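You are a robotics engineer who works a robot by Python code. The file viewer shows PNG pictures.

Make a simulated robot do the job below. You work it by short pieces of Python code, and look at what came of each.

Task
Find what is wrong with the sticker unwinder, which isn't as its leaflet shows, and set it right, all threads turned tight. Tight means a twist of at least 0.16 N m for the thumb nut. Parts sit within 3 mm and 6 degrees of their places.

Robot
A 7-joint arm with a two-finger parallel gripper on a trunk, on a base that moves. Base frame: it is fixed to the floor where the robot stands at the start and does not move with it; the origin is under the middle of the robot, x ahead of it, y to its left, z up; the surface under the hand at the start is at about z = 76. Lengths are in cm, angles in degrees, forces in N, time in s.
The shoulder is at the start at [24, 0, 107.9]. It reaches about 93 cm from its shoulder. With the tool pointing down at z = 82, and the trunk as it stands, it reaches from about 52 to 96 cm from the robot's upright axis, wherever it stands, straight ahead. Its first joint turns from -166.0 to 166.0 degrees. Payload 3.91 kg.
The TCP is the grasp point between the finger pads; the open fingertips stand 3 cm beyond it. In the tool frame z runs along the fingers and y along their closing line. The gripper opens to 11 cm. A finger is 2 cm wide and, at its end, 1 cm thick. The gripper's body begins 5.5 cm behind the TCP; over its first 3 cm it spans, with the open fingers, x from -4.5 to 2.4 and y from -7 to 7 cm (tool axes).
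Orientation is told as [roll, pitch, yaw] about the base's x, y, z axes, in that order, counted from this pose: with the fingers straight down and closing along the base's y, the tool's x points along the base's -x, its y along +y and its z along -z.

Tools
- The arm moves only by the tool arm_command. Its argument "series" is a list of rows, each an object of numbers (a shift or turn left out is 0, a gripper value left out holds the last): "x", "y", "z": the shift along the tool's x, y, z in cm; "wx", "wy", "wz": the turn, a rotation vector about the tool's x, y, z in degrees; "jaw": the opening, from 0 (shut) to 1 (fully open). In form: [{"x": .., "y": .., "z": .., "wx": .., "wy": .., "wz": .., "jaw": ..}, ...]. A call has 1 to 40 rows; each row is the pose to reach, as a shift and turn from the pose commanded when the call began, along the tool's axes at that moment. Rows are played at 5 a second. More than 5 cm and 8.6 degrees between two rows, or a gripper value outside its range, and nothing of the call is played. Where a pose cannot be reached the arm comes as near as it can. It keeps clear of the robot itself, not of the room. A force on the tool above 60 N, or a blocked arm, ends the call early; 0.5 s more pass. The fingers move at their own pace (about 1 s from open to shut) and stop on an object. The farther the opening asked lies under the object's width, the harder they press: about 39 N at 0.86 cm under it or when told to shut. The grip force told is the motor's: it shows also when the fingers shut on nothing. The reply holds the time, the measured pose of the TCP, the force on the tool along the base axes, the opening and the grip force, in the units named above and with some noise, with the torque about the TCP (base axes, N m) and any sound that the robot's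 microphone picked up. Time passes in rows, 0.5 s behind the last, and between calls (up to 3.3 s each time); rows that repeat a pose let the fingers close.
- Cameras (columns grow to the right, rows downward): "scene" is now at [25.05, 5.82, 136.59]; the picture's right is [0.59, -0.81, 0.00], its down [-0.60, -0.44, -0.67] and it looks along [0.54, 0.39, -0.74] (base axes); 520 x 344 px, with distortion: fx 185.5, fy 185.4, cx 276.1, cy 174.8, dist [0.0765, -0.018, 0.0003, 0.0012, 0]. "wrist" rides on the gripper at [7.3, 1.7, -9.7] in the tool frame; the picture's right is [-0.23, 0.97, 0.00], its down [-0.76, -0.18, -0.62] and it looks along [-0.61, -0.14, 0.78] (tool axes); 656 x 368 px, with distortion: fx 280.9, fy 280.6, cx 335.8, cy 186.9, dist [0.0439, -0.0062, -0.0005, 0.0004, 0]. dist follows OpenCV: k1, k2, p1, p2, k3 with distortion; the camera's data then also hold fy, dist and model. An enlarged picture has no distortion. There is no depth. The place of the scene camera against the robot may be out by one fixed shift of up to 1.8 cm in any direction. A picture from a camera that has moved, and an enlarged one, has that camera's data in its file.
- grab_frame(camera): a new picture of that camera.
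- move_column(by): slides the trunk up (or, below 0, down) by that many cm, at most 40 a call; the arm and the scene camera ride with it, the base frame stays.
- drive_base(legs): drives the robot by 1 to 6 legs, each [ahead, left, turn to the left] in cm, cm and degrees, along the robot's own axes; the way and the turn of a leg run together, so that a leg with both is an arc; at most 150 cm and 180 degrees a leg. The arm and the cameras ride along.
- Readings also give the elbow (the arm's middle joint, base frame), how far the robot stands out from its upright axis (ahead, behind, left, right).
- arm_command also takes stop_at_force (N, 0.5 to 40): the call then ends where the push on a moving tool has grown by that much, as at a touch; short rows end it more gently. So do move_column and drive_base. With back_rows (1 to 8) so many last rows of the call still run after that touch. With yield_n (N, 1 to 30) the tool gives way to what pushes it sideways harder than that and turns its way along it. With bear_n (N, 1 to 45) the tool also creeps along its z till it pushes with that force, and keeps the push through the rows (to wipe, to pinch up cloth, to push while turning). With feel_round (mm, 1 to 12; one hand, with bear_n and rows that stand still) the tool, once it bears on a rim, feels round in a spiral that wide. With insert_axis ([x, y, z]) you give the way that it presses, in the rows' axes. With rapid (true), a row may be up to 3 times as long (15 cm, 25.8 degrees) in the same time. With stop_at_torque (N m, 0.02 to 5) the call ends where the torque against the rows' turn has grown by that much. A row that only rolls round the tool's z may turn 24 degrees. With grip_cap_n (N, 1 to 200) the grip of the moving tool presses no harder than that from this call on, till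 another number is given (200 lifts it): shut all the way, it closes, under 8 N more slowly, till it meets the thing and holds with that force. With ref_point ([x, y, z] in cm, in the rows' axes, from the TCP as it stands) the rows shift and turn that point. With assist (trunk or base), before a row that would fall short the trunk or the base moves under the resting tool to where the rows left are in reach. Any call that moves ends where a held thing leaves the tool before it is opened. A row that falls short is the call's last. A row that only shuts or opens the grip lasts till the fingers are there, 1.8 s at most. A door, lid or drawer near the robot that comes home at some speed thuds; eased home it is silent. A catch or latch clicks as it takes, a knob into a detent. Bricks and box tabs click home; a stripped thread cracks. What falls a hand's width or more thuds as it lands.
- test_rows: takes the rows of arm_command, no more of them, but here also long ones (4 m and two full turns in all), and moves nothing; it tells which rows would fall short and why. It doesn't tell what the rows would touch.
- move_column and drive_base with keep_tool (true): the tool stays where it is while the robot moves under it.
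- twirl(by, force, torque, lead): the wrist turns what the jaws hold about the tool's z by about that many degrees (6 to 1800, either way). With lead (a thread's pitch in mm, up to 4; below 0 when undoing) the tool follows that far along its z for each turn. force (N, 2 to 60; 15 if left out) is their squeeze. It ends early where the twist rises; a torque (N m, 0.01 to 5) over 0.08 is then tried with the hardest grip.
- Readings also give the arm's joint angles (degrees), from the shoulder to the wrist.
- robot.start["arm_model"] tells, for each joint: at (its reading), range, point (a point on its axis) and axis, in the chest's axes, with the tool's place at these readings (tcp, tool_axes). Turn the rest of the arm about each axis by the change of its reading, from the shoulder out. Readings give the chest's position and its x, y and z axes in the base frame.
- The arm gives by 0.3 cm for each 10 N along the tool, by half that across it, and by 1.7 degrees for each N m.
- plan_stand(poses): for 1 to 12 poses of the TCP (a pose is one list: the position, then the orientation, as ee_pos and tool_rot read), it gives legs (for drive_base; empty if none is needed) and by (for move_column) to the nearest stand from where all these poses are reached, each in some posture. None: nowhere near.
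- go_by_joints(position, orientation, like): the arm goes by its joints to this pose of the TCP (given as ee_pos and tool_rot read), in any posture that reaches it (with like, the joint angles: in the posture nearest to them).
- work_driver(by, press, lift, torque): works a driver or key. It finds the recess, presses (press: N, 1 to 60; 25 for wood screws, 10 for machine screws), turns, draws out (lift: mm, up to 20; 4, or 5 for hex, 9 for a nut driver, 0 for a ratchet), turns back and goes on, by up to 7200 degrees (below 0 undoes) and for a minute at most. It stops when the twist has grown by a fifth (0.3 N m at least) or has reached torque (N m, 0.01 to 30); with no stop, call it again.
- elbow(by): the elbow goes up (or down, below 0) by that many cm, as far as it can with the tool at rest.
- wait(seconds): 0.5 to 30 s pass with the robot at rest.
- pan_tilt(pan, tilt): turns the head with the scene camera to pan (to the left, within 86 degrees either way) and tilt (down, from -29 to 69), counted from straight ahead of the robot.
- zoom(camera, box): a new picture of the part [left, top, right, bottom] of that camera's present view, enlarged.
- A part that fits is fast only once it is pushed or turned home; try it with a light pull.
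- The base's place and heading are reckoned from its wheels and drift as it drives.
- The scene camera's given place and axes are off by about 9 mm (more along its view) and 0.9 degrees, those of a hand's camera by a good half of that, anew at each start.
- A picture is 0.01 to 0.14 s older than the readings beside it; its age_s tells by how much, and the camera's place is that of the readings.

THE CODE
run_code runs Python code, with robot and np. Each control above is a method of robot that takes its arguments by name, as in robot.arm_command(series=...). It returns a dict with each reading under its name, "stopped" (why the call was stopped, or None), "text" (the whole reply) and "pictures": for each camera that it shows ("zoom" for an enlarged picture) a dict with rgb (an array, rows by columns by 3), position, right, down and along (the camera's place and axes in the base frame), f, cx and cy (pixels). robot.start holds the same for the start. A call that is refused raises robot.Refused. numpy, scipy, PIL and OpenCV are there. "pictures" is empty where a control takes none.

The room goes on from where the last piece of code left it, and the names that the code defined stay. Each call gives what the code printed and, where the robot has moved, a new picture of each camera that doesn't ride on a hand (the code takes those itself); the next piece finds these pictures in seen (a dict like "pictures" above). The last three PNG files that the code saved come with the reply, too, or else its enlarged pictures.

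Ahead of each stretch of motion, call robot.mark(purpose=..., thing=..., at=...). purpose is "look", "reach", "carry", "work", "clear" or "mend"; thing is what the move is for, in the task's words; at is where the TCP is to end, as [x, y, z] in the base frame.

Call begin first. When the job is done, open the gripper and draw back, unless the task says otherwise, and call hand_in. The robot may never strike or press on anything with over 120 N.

Request:
begin()

```text
The code runs in /workdir/runs/start0.
clock: 0.0
ee_pos: [65.64, 2.62, 109.19]
tool_rot: [0.1, 0.0, 0.0]
contact_force: [0.3, 0.2, 0.7]
torque: [0.03, 0.0, -0.02]
gripper_width: 10.98
grip_force: 0.0
joint angles: [56.9, 110.5, -70.0, 110.2, -63.5, 100.3, -120.6]
elbow: [45.05, -26.09, 121.69]
trunk travel left (down, up): [-59.4, 8.8]
robot x, y, heading: [-0.07, 0.21, 0.1]
stands out: [70.5, 34.0, 34.0, 34.0]
chest position: [13.99, 0.0, 107.99]
chest axes: [[1.0, 0.0, 0.0], [0.0, 1.0, 0.0], [0.0, 0.0, 1.0]]
head pan, tilt: [35.9, 48.1]
at 0 s; pictures: scene
```

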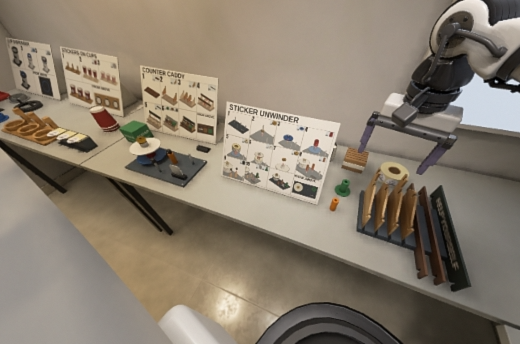

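```python
from PIL import Image
import json
print(robot.start.keys())
print({k:v for k,v in robot.start.items() if k not in('pictures',)})
def save(p,name,scale=1):
    im=Image.fromarray(np.asarray(p['rgb']).astype(np.uint8))
    if scale!=1: im=im.resize((int(im.width*scale),int(im.height*scale)),Image.LANCZOS)
    im.save(name)
def info(p): return {k:(v if k!='rgb' else v.shape) for k,v in p.items()}
r=robot.zoom(camera='scene',box=[215,95,345,210]); p=r['pictures']['zoom']; print(info(p)); save(p,'z1.png')
r=robot.zoom(camera='scene',box=[110,110,220,195]); p=r['pictures']['zoom']; print(info(p)); save(p,'z2.png')
r=robot.zoom(camera='scene',box=[320,135,480,300]); p=r['pictures']['zoom']; print(info(p)); save(p,'z3.png')
```

```text
dict_keys(['stopped', 'text', 'clock', 'ee_pos', 'tool_rot', 'contact_force', 'torque', 'gripper_width', 'grip_force', 'joint angles', 'elbow', 'trunk travel left (down, up)', 'robot x, y, heading', 'stands out', 'chest position', 'chest axes', 'head pan, tilt', 'pictures', 'arm_model'])
{'stopped': None, 'text': 'clock: 0.0\nee_pos: [65.64, 2.62, 109.19]\ntool_rot: [0.1, 0.0, 0.0]\ncontact_force: [0.3, 0.2, 0.7]\ntorque: [0.03, 0.0, -0.02]\ngripper_width: 10.98\ngrip_force: 0.0\njoint angles: [56.9, 110.5, -70.0, 110.2, -63.5, 100.3, -120.6]\nelbow: [45.05, -26.09, 121.69]\ntrunk travel left (down, up): [-59.4, 8.8]\nrobot x, y, heading: [-0.07, 0.21, 0.1]\nstands out: [70.5, 34.0, 34.0, 34.0]\nchest position: [13.99, 0.0, 107.99]\nchest axes: [[1.0, 0.0, 0.0], [0.0, 1.0, 0.0], [0.0, 0.0, 1.0]]\nhead pan, tilt: [35.9, 48.1]', 'clock': 0.0, 'ee_pos': [65.64, 2.62, 109.19], 'tool_rot': [0.1, 0.0, 0.0], 'contact_force': [0.3, 0.2, 0.7], 'torque': [0.03, 0.0, -0.02], 'gripper_width': 10.98, 'grip_force': 0.0, 'joint angles': [56.9, 110.5,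 -70.0, 110.2, -63.5, 100.3, -120.6], 'elbow': [45.05, -26.09, 121.69], 'trunk travel left (down, up)': [-59.4, 8.8], 'robot x, y, heading': [-0.07, 0.21, 0.1], 'stands out': [70.5, 34.0, 34.0, 34.0], 'chest position': [13.99, 0.0, 107.99], 'chest axes': [[1.0, 0.0, 0.0], [0.0, 1.0, 0.0], [0.0, 0.0, 1.0]], 'head pan, tilt': [35.9, 48.1], 'arm_model': {'at': [56.86, 110.53, -70.04, 110.2, -63.48, 100.27, -120.58], 'range': [[-164.0, 164.0], [-66.0, 124.0], [-147.0, 147.0], [2.0, 147.0], [-164.0, 164.0], [-115.0, 115.0], [-172.0, 172.0]], 'point': [[10.0, 0.0, 10.0], [10.0, 0.0, 0.0], [15.53, -8.47, 3.79], [30.98, -26.06, 13.75], [39.32, -18.15, 17.36], [51.57, 2.58, 21.74], [51.57, 2.59, 14.74]], 'axis': [[0.0, 0.0, -1.0], [-0.8373, -0.5467, 0.0], [0.512, -0.7842, 0.3506], [-0.466, 0.0893, 0.8802], [0.5004, 0.8471, 0.179], [-0.861, 0.5087, -0.0002], [0.0005, 0.0005, -1.0]], 'slides': [False, False, False, False, False, False, False], 'tcp': [51.58, 2.59, 1.24], 'tool_axes': [[-1.0, 0.0, -0.0005], [0.0, 1.0, 0.0005], [0.0005, 0.0005, -1.0]]}}
{'position': array([ 25.05,   5.82, 136.59]), 'right': array([ 0.5865, -0.81  ,  0.    ]), 'down': array([-0.6028, -0.4365, -0.668 ]), 'along': array([ 0.541 ,  0.3918, -0.7442]), 'f': 564.2, 'cx': 248.5, 'cy': 239.8, 'age_s': 0.025, 'rgb': (347, 520, 3)}
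{'position': array([ 25.05,   5.82, 136.59]), 'right': array([ 0.5865, -0.81  ,  0.    ]), 'down': array([-0.6028, -0.4365, -0.668 ]), 'along': array([ 0.541 ,  0.3918, -0.7442]), 'f': 764.8, 'cx': 702.0, 'cy': 263.7, 'age_s': 0.025, 'rgb': (347, 520, 3)}
{'position': array([ 25.05,   5.82, 136.59]), 'right': array([ 0.5865, -0.81  ,  0.    ]), 'down': array([-0.6028, -0.4365, -0.668 ]), 'along': array([ 0.541 ,  0.3918, -0.7442]), 'f': 400.0, 'cx': 7.9, 'cy': 85.2, 'age_s': 0.025, 'rgb': (347, 520, 3)}
at 0 s; pictures: z1.png, z2.png, z3.png
```

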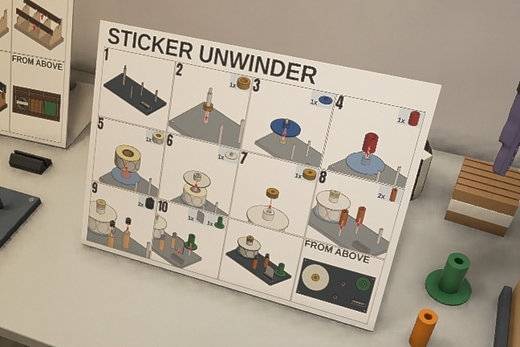

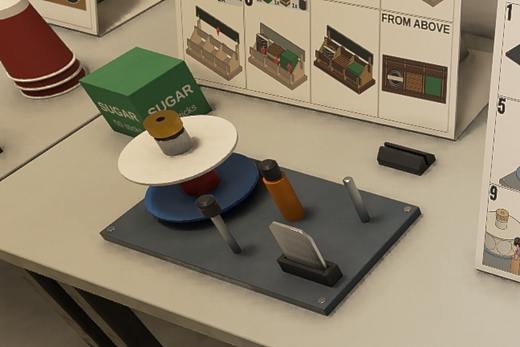

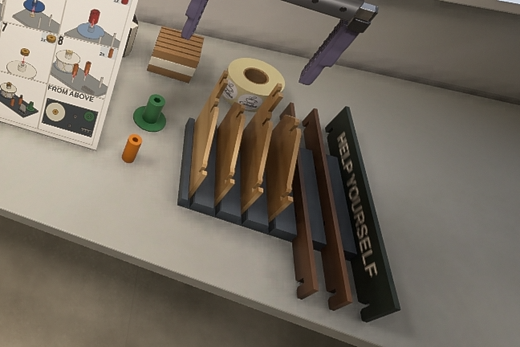

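```python
def Z(cam,box,name,scale=2):
    r=robot.zoom(camera=cam,box=box); p=r['pictures']['zoom']; save(p,name,scale); return p
p=Z('scene',[220,105,285,160],'z1.png')
p=Z('scene',[272,112,340,172],'z2.png')
p=Z('scene',[218,148,282,198],'z3.png')
```

```text
at 0 s; pictures: z1.png, z2.png, z3.png
```

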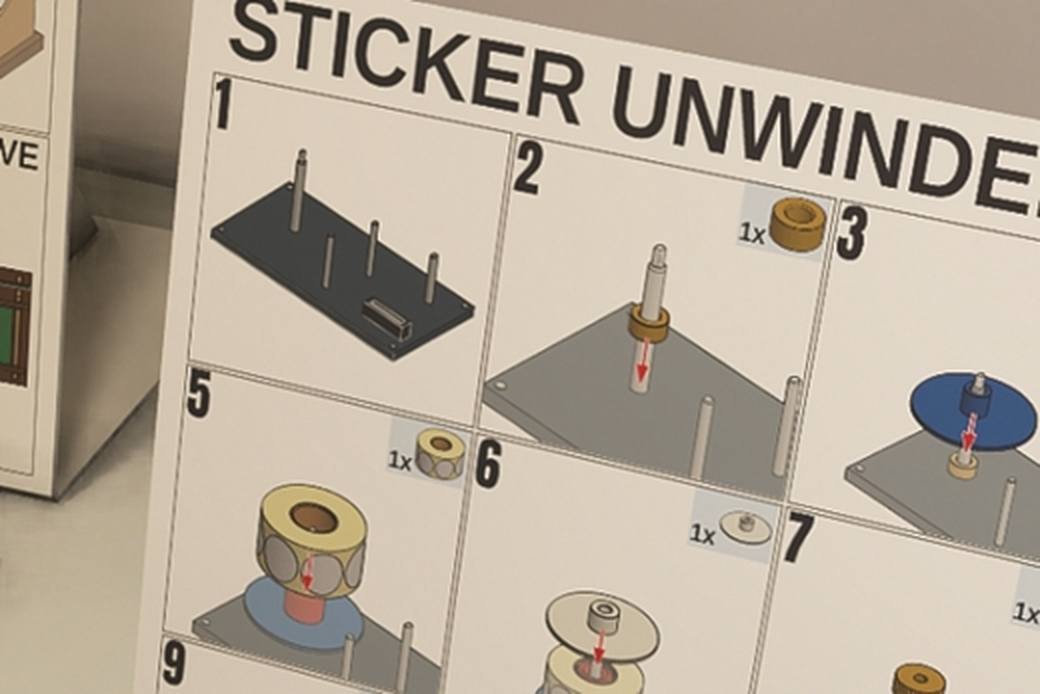

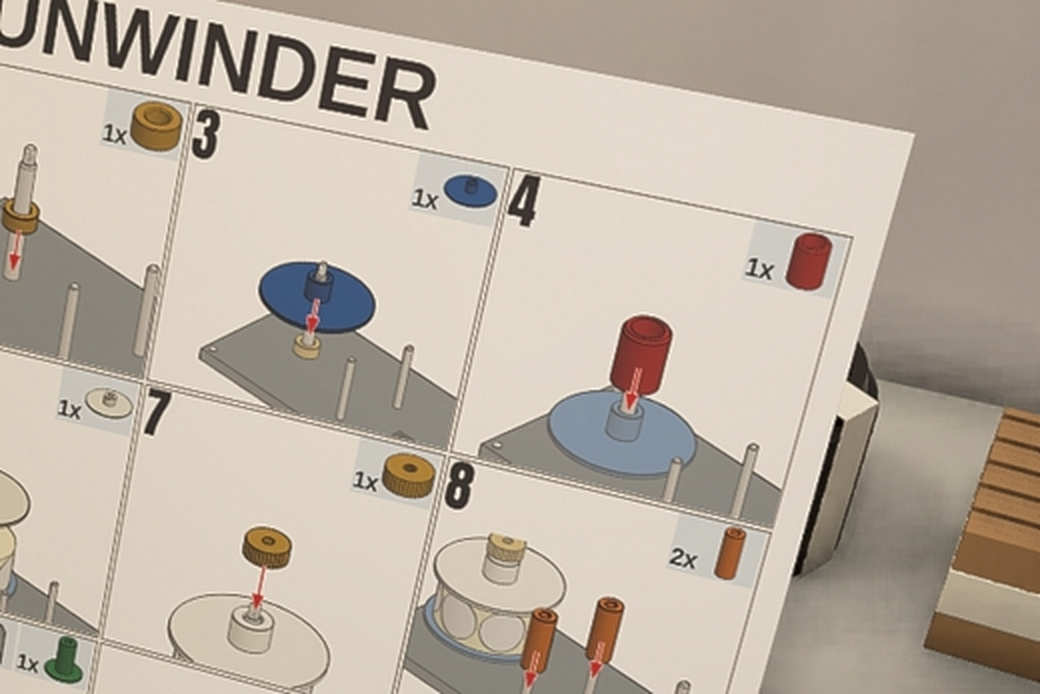

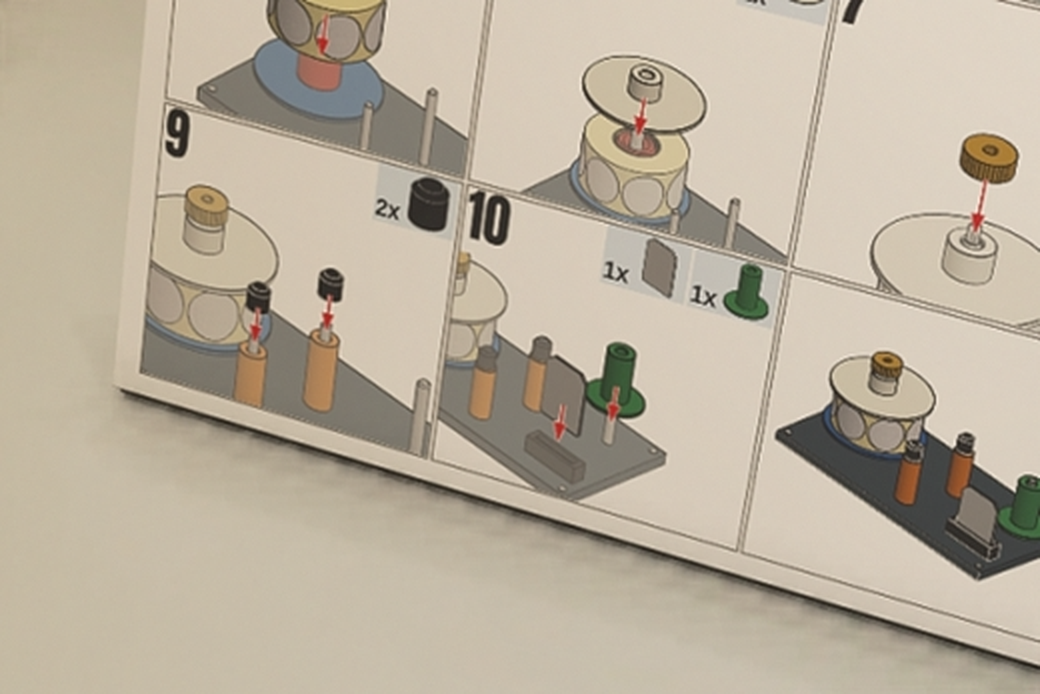

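```python
p=Z('scene',[262,160,330,208],'z1.png')
p=Z('scene',[120,128,212,190],'z2.png')
p=Z('scene',[322,140,422,215],'z3.png')
```

```text
at 0 s; pictures: z1.png, z2.png, z3.png
```

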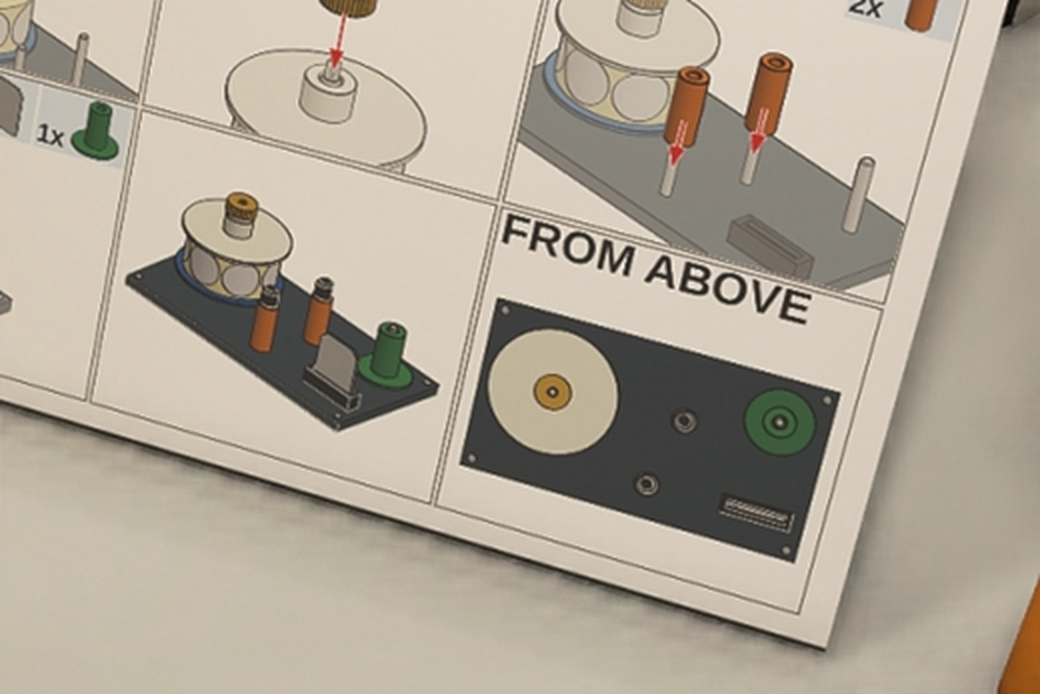

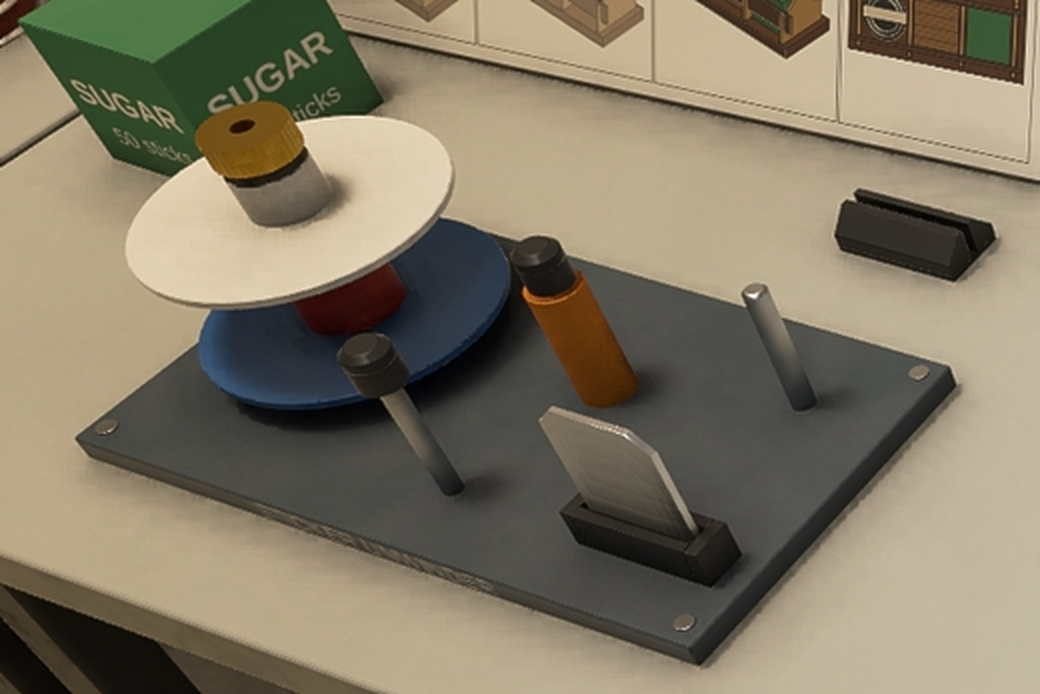

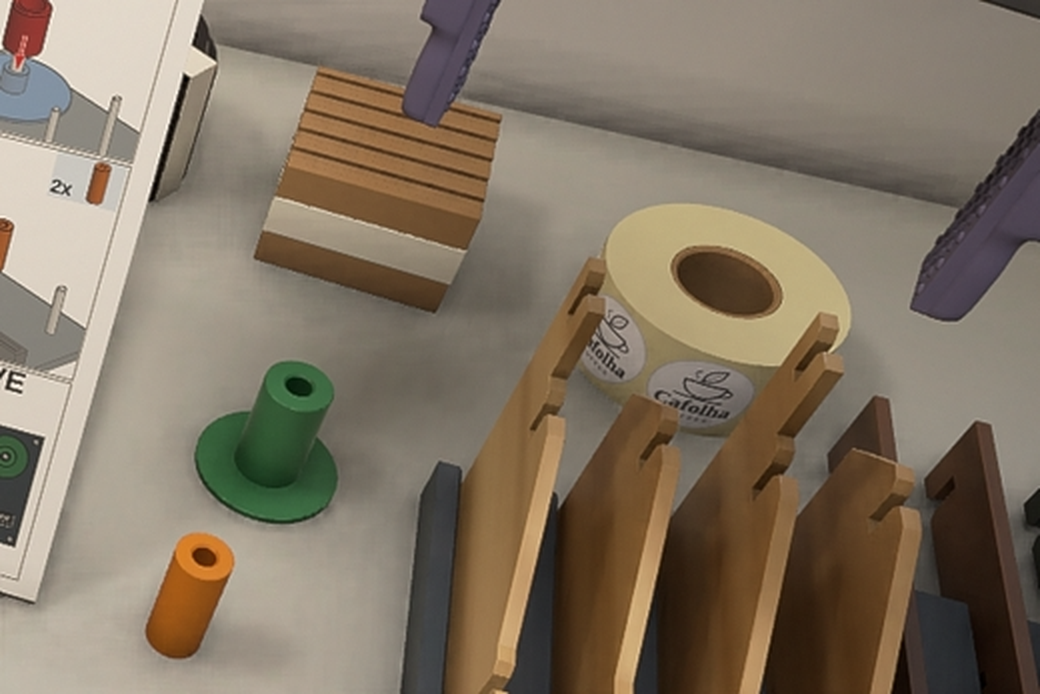

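```python
import cv2
def ray(p,u,v):
    f=p['f']; fy=p.get('fy',f)
    if p.get('dist') is not None and np.any(np.array(p['dist'])!=0):
        K=np.array([[f,0,p['cx']],[0,fy,p['cy']],[0,0,1.]])
        x,y=cv2.undistortPoints(np.array([[[u,v]]],float),K,np.array(p['dist'],float))[0,0]
    else: x=(u-p['cx'])/f; y=(v-p['cy'])/fy
    d=np.array(p['along'])+x*np.array(p['right'])+y*np.array(p['down'])
    return np.array(p['position'],float),d/np.linalg.norm(d)
def onz(p,u,v,z):
    o,d=ray(p,u,v); return o+d*(z-o[2])/d[2]
def proj(p,P):
    P=np.atleast_2d(np.array(P,float))-np.array(p['position'])
    X=np.stack([P@np.array(p['right']),P@np.array(p['down']),P@np.array(p['along'])],1)
    f=p['f']; fy=p.get('fy',f)
    K=np.array([[f,0,p['cx']],[0,fy,p['cy']],[0,0,1.]])
    d=np.array(p['dist'],float) if p.get('dist') is not None else np.zeros(5)
    return cv2.projectPoints(X,np.zeros(3),np.zeros(3),K,d)[0][:,0,:]
s0=robot.start['pictures']['scene']; print(info(s0))
pu=Z('scene',[120,128,212,190],'z1.png'); pp=Z('scene',[322,140,422,215],'z1.png')
S0u,S0p=pu,pp
def o2(p,u,v,z): return onz(p,(u+.5)/2-.5,(v+.5)/2-.5,z).round(2)
for n,(u,v,z) in dict(c_fl=(82,455,76),c_fr=(700,663,76),c_br=(957,385,76),post1=(452,487,77),roller2=(610,388,77),post3=(803,402,77),stand=(915,255,76)).items(): print(n,o2(pu,u,v,z))
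for n,(u,v,z) in dict(orange=(173,635,76),green=(266,465,76.3),roll=(727,282,80.5),block=(345,285,76)).items(): print(n,o2(pp,u,v,z))
p=Z('scene',[125,132,175,170],'z1.png')
p=Z('scene',[160,155,200,185],'z2.png')
p=Z('scene',[245,165,285,195],'z3.png')
```

```text
{'position': array([ 25.05,   5.82, 136.59]), 'right': array([ 0.5865, -0.81  ,  0.    ]), 'down': array([-0.6028, -0.4365, -0.668 ]), 'along': array([ 0.541 ,  0.3918, -0.7442]), 'f': 185.5, 'cx': 276.1, 'cy': 174.8, 'fy': 185.4, 'dist': array([ 0.0765, -0.018 ,  0.0003,  0.0012,  0.    ]), 'model': 'radial', 'age_s': 0.025, 'rgb': (344, 520, 3)}
c_fl [33.47 93.17 76.  ]
c_fr [41.45 64.14 76.  ]
c_br [56.68 67.94 76.  ]
post1 [40.89 78.35 77.  ]
roller2 [47.79 78.18 77.  ]
post3 [51.87 71.17 77.  ]
stand [61.03 75.83 76.  ]
orange [67.61 10.73 76.  ]
green [77.74 11.05 76.3 ]
roll [95.79 -1.91 80.5 ]
block [90.49 12.28 76.  ]
at 0 s; pictures: z1.png, z2.png, z3.png
```

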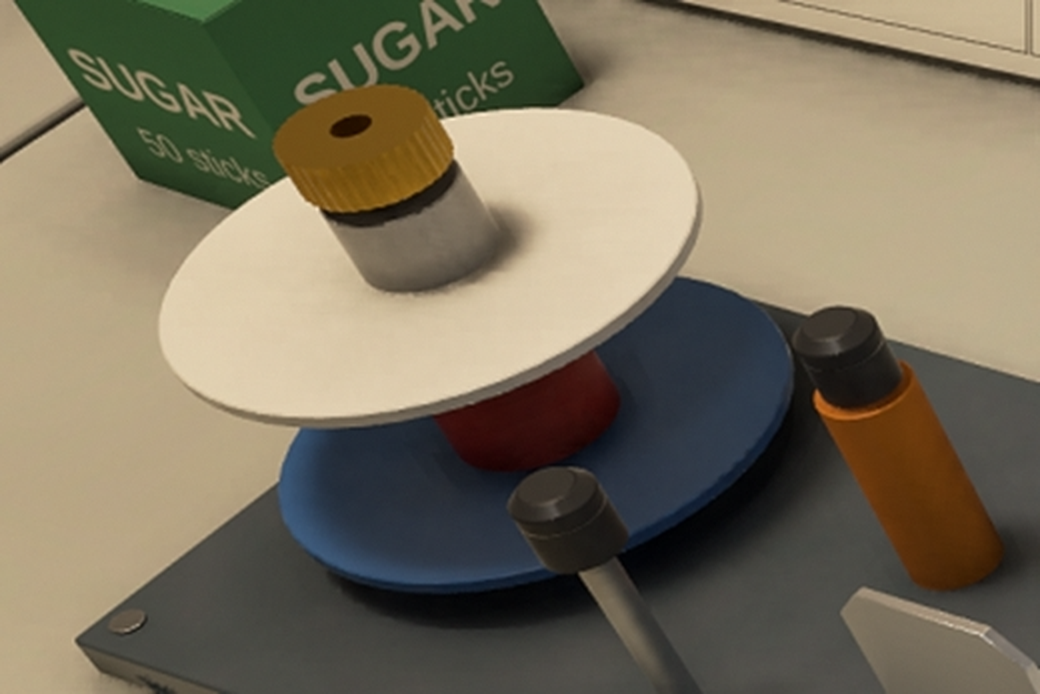

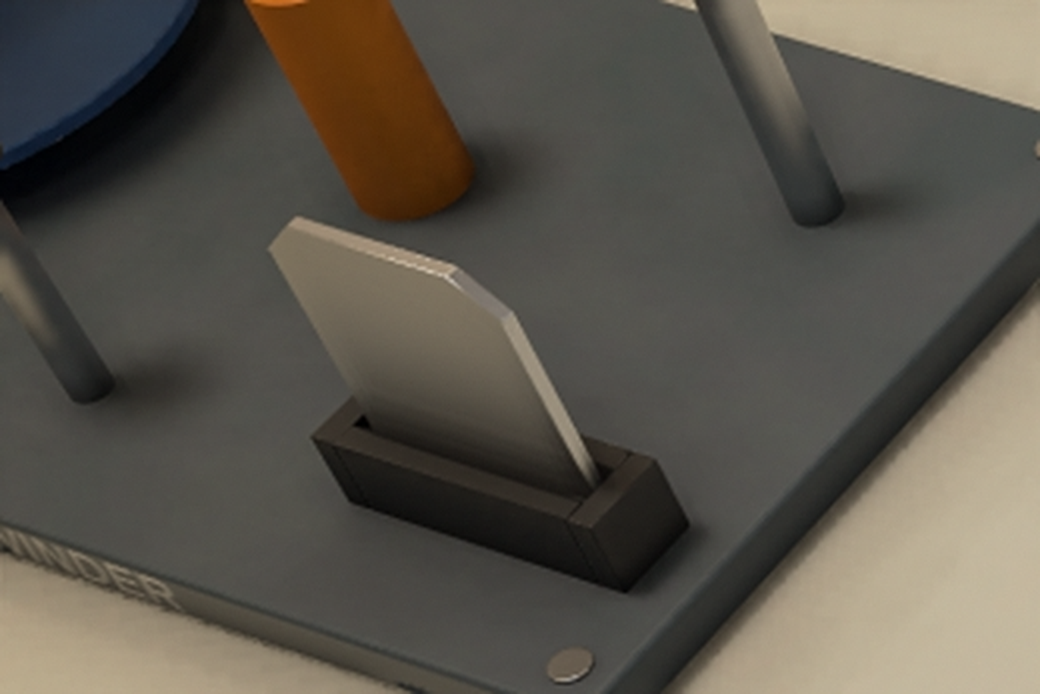

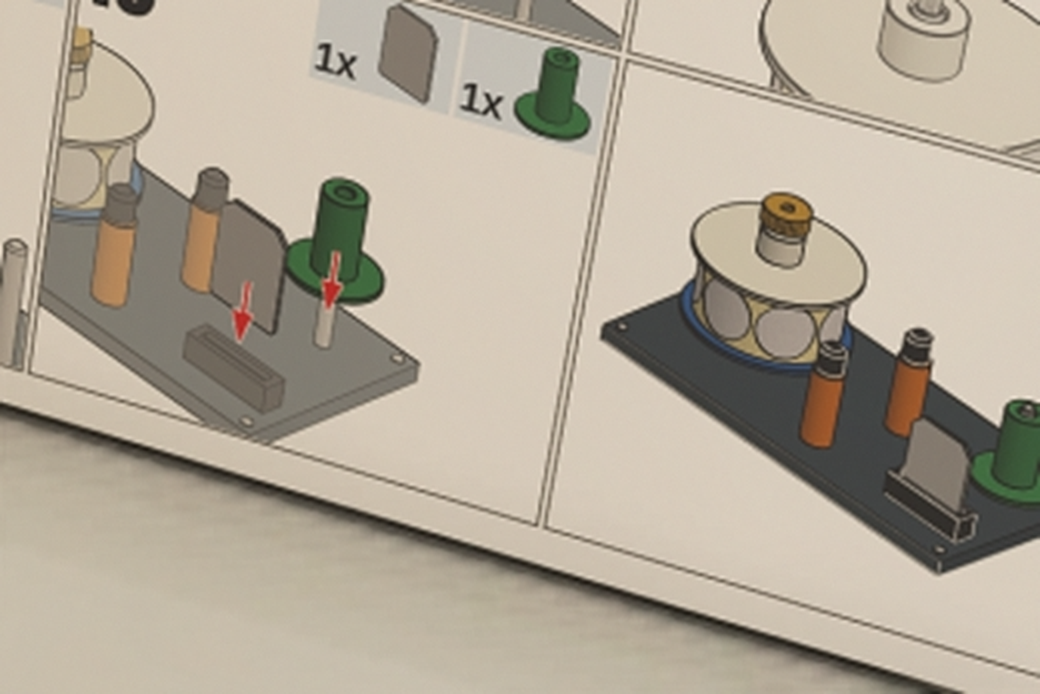

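```python
r=robot.grab_frame(camera='scene'); s=r['pictures']['scene']; save(s,'z1.png',2.5)
r=robot.grab_frame(camera='wrist'); w0=r['pictures']['wrist']; save(w0,'z2.png',2); print(info(w0))
# top-down orthophoto at z=76
def ortho(p,z,x0,x1,y0,y1,res,name,grid=10):
    xs=np.arange(x1,x0,-res); ys=np.arange(y1,y0,-res)
    X,Y=np.meshgrid(xs,ys,indexing='ij')
    P=np.stack([X.ravel(),Y.ravel(),np.full(X.size,z)],1)
    Q=P-np.array(p['position']); zc=Q@np.array(p['along']); xn=Q@np.array(p['right'])/zc; yn=Q@np.array(p['down'])/zc
    r2=xn**2+yn**2
    d=np.array(p['dist'],float) if p.get('dist') is not None else np.zeros(5)
    k=1+d[0]*r2+d[1]*r2**2
    xd=xn*k+2*d[2]*xn*yn+d[3]*(r2+2*xn**2); yd=yn*k+d[2]*(r2+2*yn**2)+2*d[3]*xn*yn
    u=p['f']*xd+p['cx']; v=p.get('fy',p['f'])*yd+p['cy']
    bad=(zc<=0)|((r2>3.6)&(d[0]!=0)); u[bad]=-10
    im=cv2.remap(np.asarray(p['rgb']).astype(np.uint8),u.reshape(X.shape).astype(np.float32),v.reshape(X.shape).astype(np.float32),cv2.INTER_CUBIC)
    if grid:
        for x in np.arange(np.ceil(x0/grid)*grid,x1,grid):
            i=int(round((x1-x)/res)); cv2.line(im,(0,i),(im.shape[1],i),(0,255,255),1); cv2.putText(im,'%g'%x,(2,i-2),0,0.4,(255,255,0),1)
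        for y in np.arange(np.ceil(y0/grid)*grid,y1,grid):
            j=int(round((y1-y)/res)); cv2.line(im,(j,0),(j,im.shape[0]),(0,255,255),1); cv2.putText(im,'%g'%y,(j+2,12),0,0.4,(255,255,0),1)
    if name: Image.fromarray(im).save(name)
    return im
ortho(s,76,-20,130,-60,160,0.2,'z3.png');
```

```text
{'position': array([ 58.28,   4.15, 118.85]), 'right': array([2.282e-01, 9.737e-01, 5.000e-04]), 'down': array([ 0.7612, -0.1787,  0.6234]), 'along': array([ 0.6071, -0.1419, -0.7819]), 'f': 280.9, 'cx': 335.8, 'cy': 186.9, 'fy': 280.6, 'dist': array([ 0.0439, -0.0062, -0.0005,  0.0004,  0.    ]), 'model': 'radial', 'age_s': 0.028, 'rgb': (368, 656, 3)}
at 0 s; pictures: z1.png, z2.png, z3.png
```

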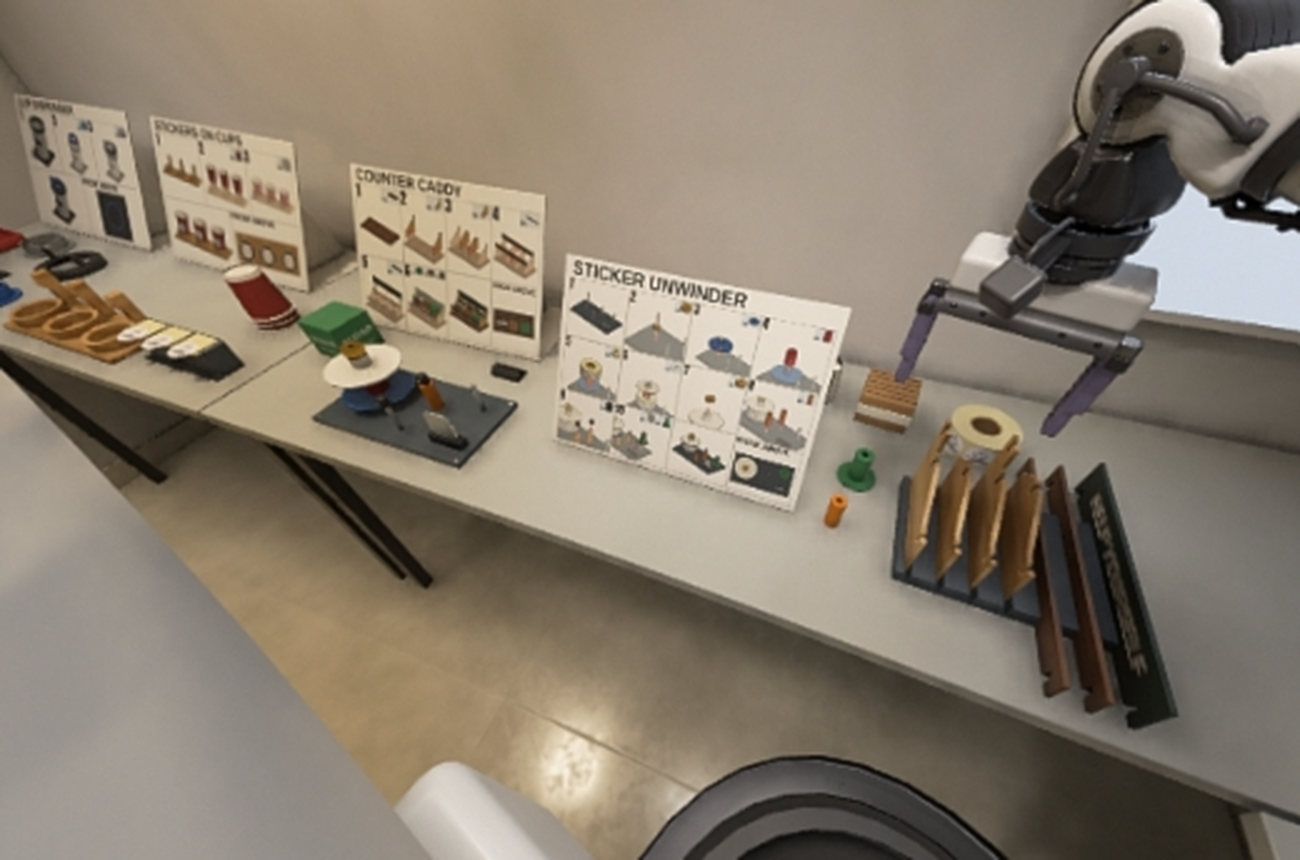

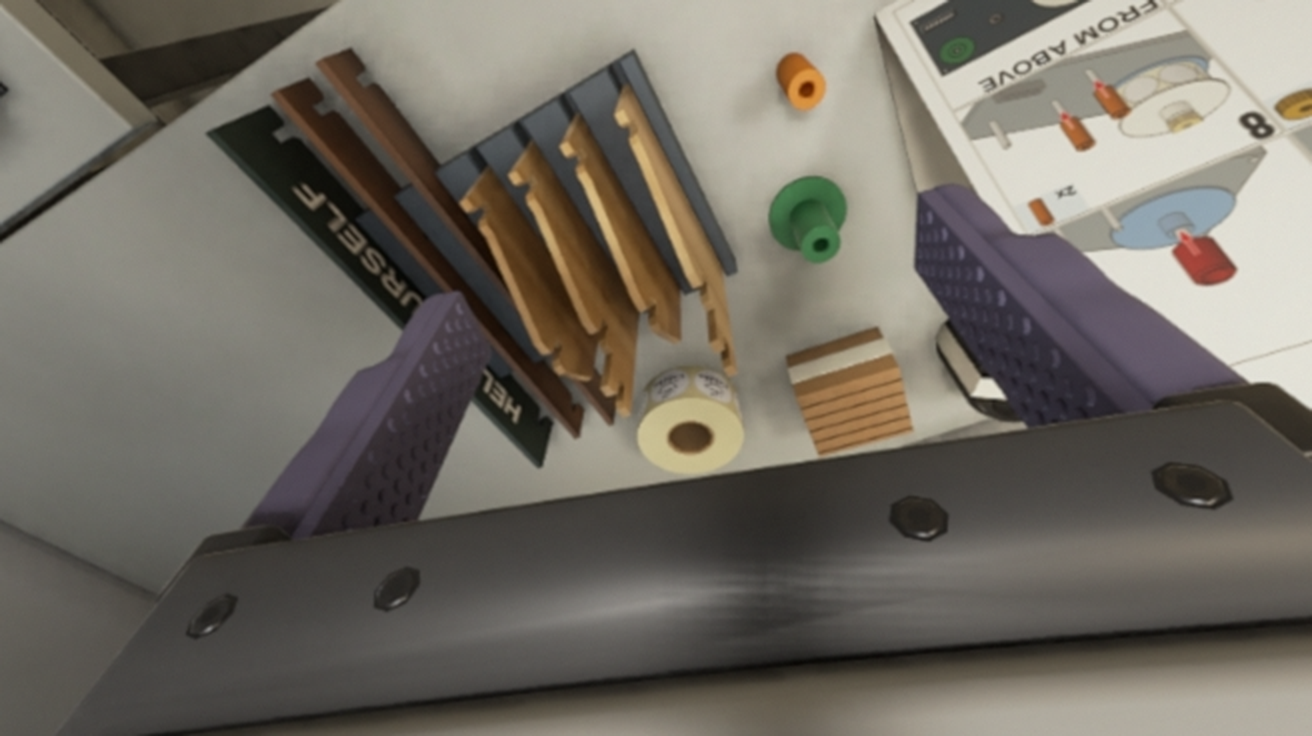

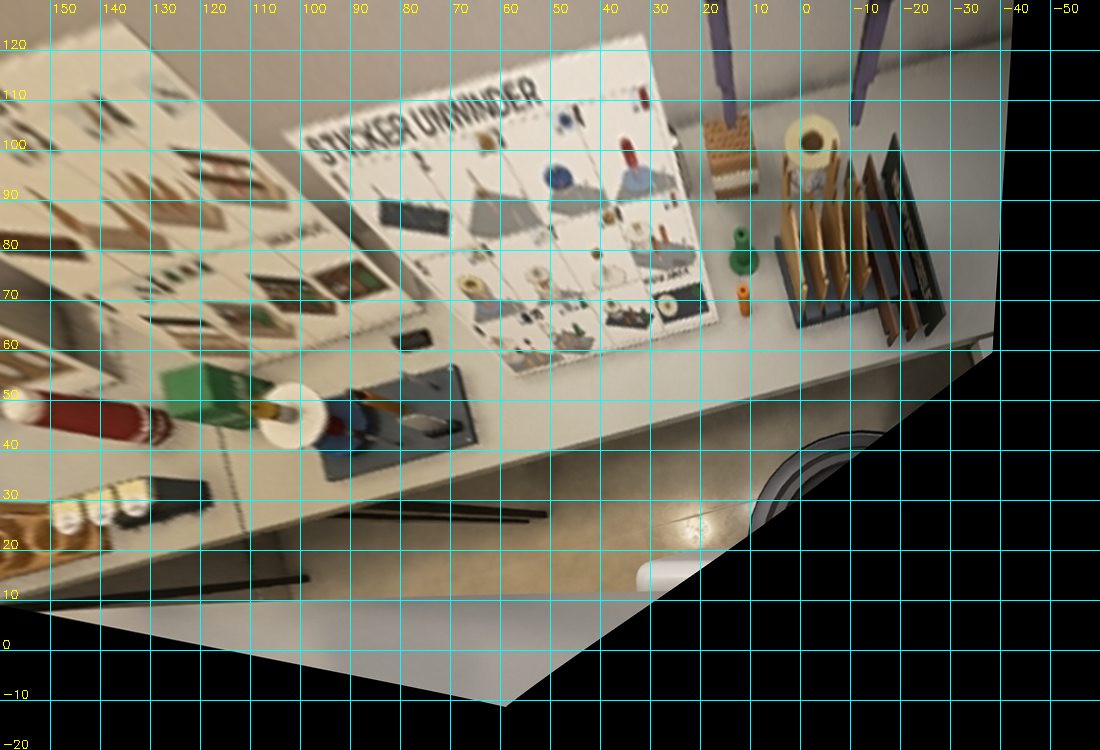

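```python
from scipy.spatial.transform import Rotation as Rot
from scipy.optimize import least_squares
AM=robot.start['arm_model']
R0=np.array([[-1,0,0],[0,1,0],[0,0,-1.]])
def rpy2R(o): return Rot.from_euler('xyz',o,degrees=True).as_matrix()@R0
def R2rpy(R): return Rot.from_matrix(R@R0.T).as_euler('xyz',degrees=True)
def fk(q):
    R=np.eye(3); t=np.zeros(3); pts=[]; axs=[]
    for i in range(7):
        a=np.array(AM['axis'][i]); a=a/np.linalg.norm(a); p=np.array(AM['point'][i])
        pts.append(R@p+t); axs.append(R@a)
        Ri=Rot.from_rotvec(a*np.radians(q[i]-AM['at'][i])).as_matrix()
        t=R@(p-Ri@p)+t; R=R@Ri
    return R@np.array(AM['tcp'])+t, R@np.array(AM['tool_axes']).T, np.array(pts), np.array(axs)
print(fk(AM['at'])[0]); 
P,Rr,pts,axs=fk([0]*7); print(P.round(1)); print(pts.round(1)); print(axs.round(2)); print(Rr.round(2))
poses=[[95.5,-1.9,81,0,0,15],[77.7,11,82,0,0,15],[67.6,10.7,81,0,0,15],[41.5,89,88,0,0,15],[41.5,89,100,0,0,15],[40.9,78.3,84,0,0,15],[51.9,71.2,84,0,0,15]]
r=robot.plan_stand(poses=poses); print(r['text'])
r=robot.plan_stand(poses=poses[3:]); print(r['text'])
# triangulate parts from scene + wrist
def tri(*obs):
    A=np.zeros((3,3)); b=np.zeros(3)
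    for p,u,v in obs:
        o,d=ray(p,u,v); M=np.eye(3)-np.outer(d,d); A+=M; b+=M@o
    X=np.linalg.solve(A,b)
    res=[np.linalg.norm(np.cross(X-ray(p,u,v)[0],ray(p,u,v)[1])) for p,u,v in obs]
    return X.round(2),np.round(res,2)
h=lambda u:(u+.5)/2-.5
print('orange top',tri((S0p,h(204),h(556)),(w0,h(806),h(89))))
print('green top',tri((S0p,h(298),h(385)),(w0,h(820),h(244))))
print('roll top',tri((S0p,h(726),h(282)),(w0,h(690),h(437))))
```

```text
[51.58  2.59  1.24]
[ 10.   -0.  -92.5]
[[ 10.    0.   10. ]
 [ 10.    0.    0. ]
 [ 10.   -0.  -10.8]
 [ 13.5   0.  -36. ]
 [ 10.    0.  -47.5]
 [ 10.    0.  -72. ]
 [ 10.   -0.  -79. ]]
[[ 0.  0. -1.]
 [ 0. -1.  0.]
 [-0. -0. -1.]
 [ 0. -1.  0.]
 [-0. -0. -1.]
 [ 0. -1.  0.]
 [-0. -0. -1.]]
[[-1.  0. -0.]
 [ 0.  1. -0.]
 [ 0. -0. -1.]]
legs: [[22.5, 30.0, 0.0]]
by: 0.0
legs: [[0.0, 37.5, 0.0]]
by: 0.0
orange top (array([67.99, 10.55, 81.  ]), array([0.3, 0.3]))
green top (array([78.74, 10.91, 80.49]), array([0.37, 0.37]))
roll top (array([94.54, -2.19, 81.69]), array([0.49, 0.49]))
at 0 s; pictures: scene
```

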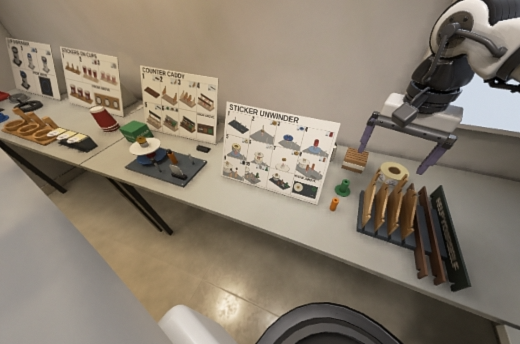

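```python
W0a=Z('wrist',[270,140,420,245],'z1.png')
W0b=Z('wrist',[350,15,480,140],'z2.png')
S0r=Z('scene',[358,152,433,202],'z3.png')
print(info(W0a))
```

```text
{'position': array([ 58.28,   4.15, 118.85]), 'right': array([2.282e-01, 9.737e-01, 5.000e-04]), 'down': array([ 0.7612, -0.1787,  0.6234]), 'along': array([ 0.6071, -0.1419, -0.7819]), 'f': 998.7, 'cx': 295.6, 'cy': 166.6, 'age_s': 0.028, 'rgb': (373, 656, 3)}
at 0 s; pictures: z1.png, z2.png, z3.png
```

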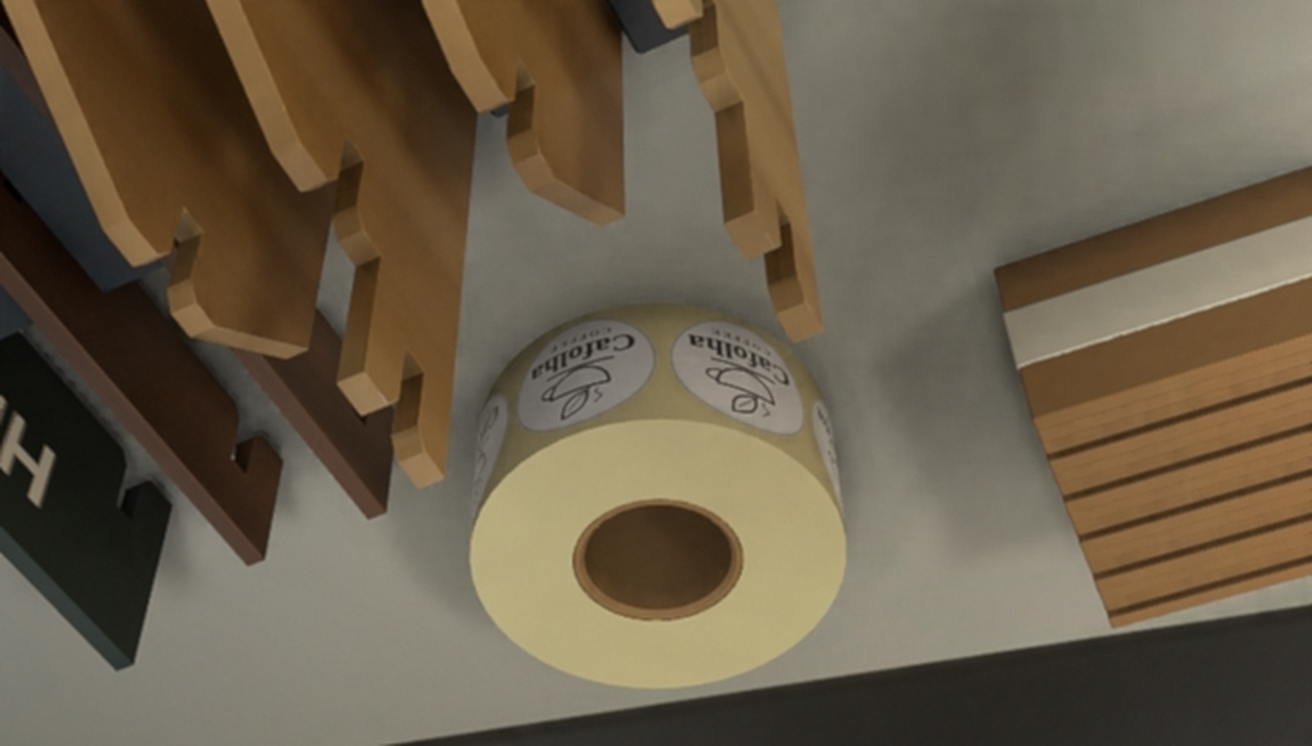

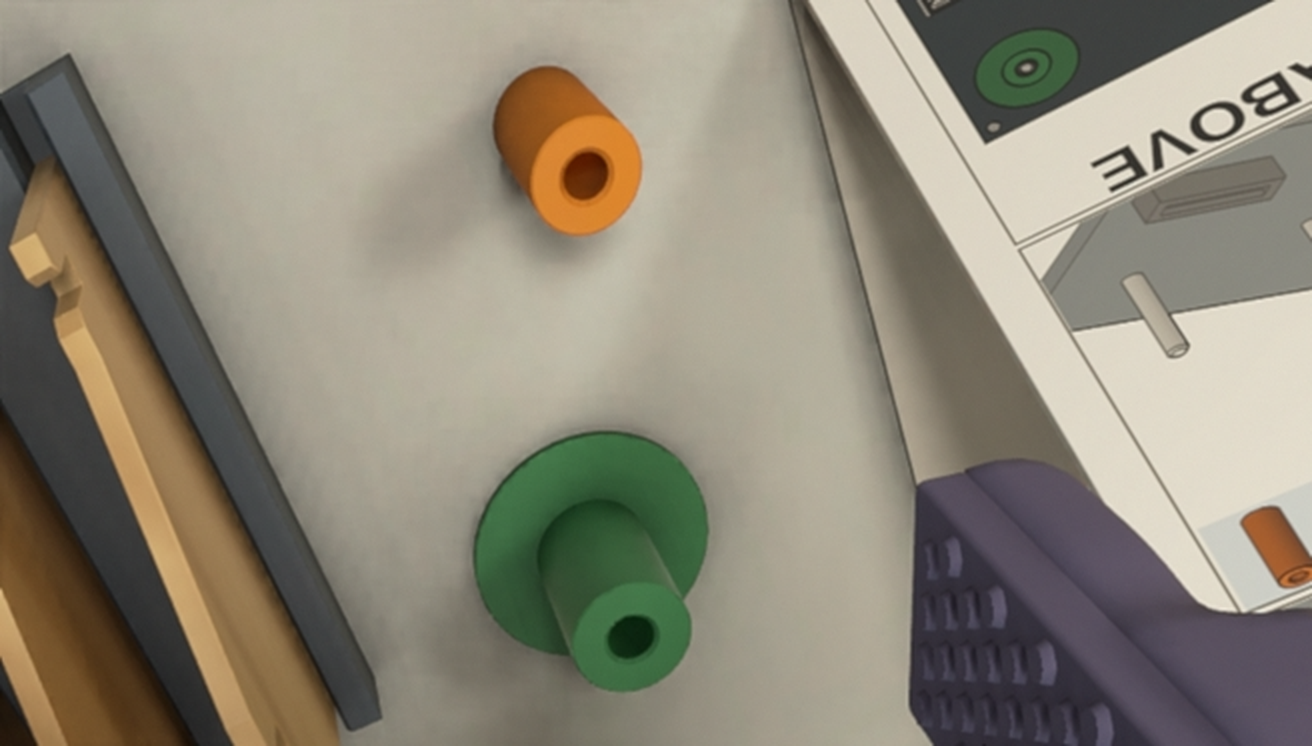

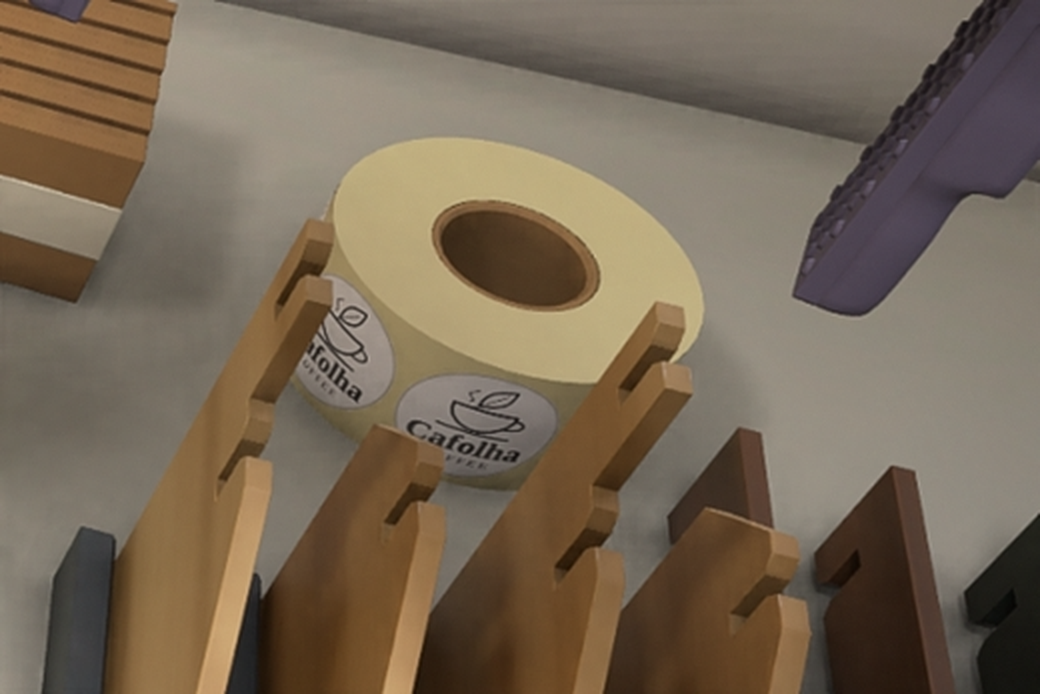

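```python
TH=np.radians(15.1); U=np.array([np.cos(TH),np.sin(TH),0]); V=np.array([-np.sin(TH),np.cos(TH),0])
uv=lambda P: np.array([np.dot(P,U),np.dot(P,V),P[2]]).round(2)
def T2(*obs): 
    X,res=tri(*[(p,h(u),h(v)) for p,u,v in obs]); return X,uv(X),res
print('peak1',T2((W0a,802,325),(S0r,319,228)))
print('peak3',T2((W0a,420,470),(S0r,670,313)))
print('peak1b',T2((W0a,752,237),(S0r,318,288)))
print('peak3b',T2((W0a,365,395),(S0r,678,375)))
print('roll',T2((W0a,658,560),(S0r,516,254)))
print('block corner',T2((W0a,995,270),(S0r,76,301)))
print('orange',T2((W0b,586,175),(S0p,204,556)))
print('green',T2((W0b,631,637),(S0p,298,385)))
print('rack corner',T2((W0b,375,678),(S0r,80,529)))
for z in (80.5,81,81.5): 
    a=o2(W0a,470,555,z); b=o2(W0a,846,545,z); print('roll dia',z,np.linalg.norm(a-b), 'core',np.linalg.norm(o2(W0a,584,560,z)-o2(W0a,732,560,z)))
# heights from one view: verticality
def height(p,top,bot,z0):
    B=o2(p,*bot,z0); o,d=ray(p,h(top[0]),h(top[1]))
    t=np.dot((B-o)[:2],d[:2])/np.dot(d[:2],d[:2]); return B,(o+t*d).round(2)
print('orange',height(W0b,(586,175),(544,121),76))
print('green',height(W0b,(631,637),(591,543),76.3))
print('green dia',np.linalg.norm(o2(W0b,572,640,81)-o2(W0b,691,630,81)),'orange dia',np.linalg.norm(o2(W0b,531,178,81)-o2(W0b,641,170,81)),'bore',np.linalg.norm(o2(W0b,564,176,81)-o2(W0b,608,173,81)))
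# leaflet: bottom corners on table, top corners on planes perpendicular to bottom edge
k=lambda u:(u+.5)/2.5-.5
bl=onz(s,k(556),k(446),76); br=onz(s,k(793),k(511),76); print('leaflet bottom',uv(bl),uv(br))
e=(bl-br)/np.linalg.norm(bl-br)
for B,(u_,v_) in((bl,(568,254)),(br,(850,307))):
    o,d=ray(s,k(u_),k(v_)); t=np.dot(B-o,e)/np.dot(d,e); print('top',uv(o+t*d))
bl=onz(s,k(360),k(318),76); br=onz(s,k(541),k(360),76); print('caddy leaflet bottom',uv(bl),uv(br))
e=V
for B,(u_,v_) in((br,(546,195)),):
    o,d=ray(s,k(u_),k(v_)); t=np.dot(B-o,e)/np.dot(d,e); print('top',uv(o+t*d))
print('wall',uv(o2(S0r,540,65,76)))
print('edge',uv(onz(s,k(200),k(411),76)),uv(onz(s,k(1300),k(820),76)))
for n,(u_,v_) in dict(legfoot=(425,585),legfoot2=(400,577),legfoot3=(160,480)).items(): print(n,uv(onz(s,k(u_),k(v_),0)))
for n,(u,v,z) in dict(c_fl=(82,455,76),c_fr=(700,663,76),c_br=(957,385,76),post1=(452,487,77),roller2=(610,388,77),post3=(803,402,77),stand=(915,255,76),sugar1=(380,105,76),sugar2=(115,160,76)).items(): print(n,uv(o2(S0u,u,v,z)))
print('post1',height(S0u,(365,350),(452,487),77))
print('roller2',height(S0u,(538,252),(610,388),77))
print('post3',height(S0u,(755,292),(803,402),77))
```

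```text
peak1 (array([80.16,  3.23, 91.48]), array([ 78.23, -17.76,  91.48]), array([0.43, 0.43]))
peak3 (array([80.19, -3.72, 93.24]), array([ 76.45, -24.48,  93.24]), array([0.36, 0.36]))
peak1b (array([77.95,  2.71, 91.66]), array([ 75.96, -17.69,  91.66]), array([0.41, 0.41]))
peak3b (array([78.59, -4.28, 92.99]), array([ 74.76, -24.61,  92.99]), array([0.31, 0.31]))
roll (array([94.89, -2.21, 81.48]), array([ 91.04, -26.85,  81.48]), array([0.47, 0.47]))
block corner (array([93.92,  7.92, 73.52]), array([ 92.74, -16.82,  73.52]), array([0.35, 0.35]))
orange (array([68.05, 10.59, 80.92]), array([68.46, -7.5 , 80.92]), array([0.26, 0.26]))
green (array([78.91, 10.96, 80.32]), array([79.04, -9.97, 80.32]), array([0.33, 0.33]))
rack corner (array([78.59,  4.71, 80.15]), array([ 77.1 , -15.93,  80.15]), array([0.35, 0.35]))
roll dia 80.5 10.1079176886241 core 3.9852854351978344
roll dia 81 9.976497381345819 core 3.944058823090752
roll dia 81.5 9.84315498201669 core 3.893096453981072
orange (array([67.92, 10.3 , 76.  ]), array([67.93, 10.28, 81.21]))
green (array([78.04, 10.47, 76.3 ]), array([78.06, 10.39, 81.73]))
green dia 2.827030243913212 orange dia 2.219391808581801 bore 0.89269255625887
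leaflet bottom [66.51 39.44 76.  ] [68.   -1.51 76.  ]
top [ 81.85  39.99 102.81]
top [ 77.36  -1.17 105.83]
caddy leaflet bottom [83.74 98.72 76.  ] [85.63 54.72 76.  ]
top [ 99.33  54.72 102.6 ]
wall [107.27 -29.92  76.  ]
edge [ 51.92 100.98  76.  ] [ 51.12 -53.83  76.  ]
legfoot [55.97 96.51  0.  ]
legfoot2 [ 55.51 105.33   0.  ]
legfoot3 [ 56.65 207.65   0.  ]
c_fl [56.59 81.23 76.  ]
c_fr [56.73 51.13 76.  ]
c_br [72.42 50.83 76.  ]
post1 [59.89 64.99 77.  ]
roller2 [66.51 63.03 77.  ]
post3 [68.62 55.2  77.  ]
stand [78.68 57.31 76.  ]
sugar1 [78.77 87.44 76.  ]
sugar2 [71.2  95.71 76.  ]
post1 (array([40.89, 78.35, 77.  ]), array([41.  , 78.33, 84.23]))
roller2 (array([47.79, 78.18, 77.  ]), array([47.88, 78.15, 84.17]))
post3 (array([51.87, 71.17, 77.  ]), array([51.95, 71.14, 82.87]))
at 0 s; pictures: none, as the robot has not moved
```

```python
Hs=Z('scene',[345,40,485,185],'z1.png')
im=ortho(s,0,-50,120,-60,140,0.25,'z2.png',grid=20)
ee=np.array(robot.start['ee_pos']); Rt=rpy2R(robot.start['tool_rot'])
def overlay(p,pts,name,scale=2,lines=(),col=(255,0,0)):
    im=cv2.resize(np.asarray(p['rgb']).astype(np.uint8),None,fx=scale,fy=scale,interpolation=cv2.INTER_CUBIC)
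    f=lambda P:(proj(p,P)+.5)*scale-.5
    if len(pts):
        for u,v in f(pts): cv2.circle(im,(int(round(u*16)),int(round(v*16))),32,col,-1,cv2.LINE_AA,4)
    for L in lines:
        cv2.polylines(im,[np.round(f(L)*16).astype(np.int32)],False,col,1,cv2.LINE_AA,4)
    Image.fromarray(im).save(name)
tp=lambda L: np.array(L)@Rt.T+ee
box=lambda x0,x1,y0,y1,z: [[x0,y0,z],[x1,y0,z],[x1,y1,z],[x0,y1,z],[x0,y0,z]]
overlay(Hs,tp([[7.3,1.7,-9.7],[0,0,0],[0,0,-13.5],[0,0,-20.5]]),'z1.png',2,[tp(box(-4.5,2.4,-7,7,-5.5)),tp(box(-1,1,5.5,6.5,3)),tp(box(-1,1,-5.5,-6.5,3))])
print(robot.test_rows(series=[{'x':0,'y':0,'z':5}]))
```

```text
{'stopped': None, 'text': 'every row is in reach', 'every row is in reach': '', 'pictures': {}}
at 0 s; pictures: scene, z2.png, z1.png
```

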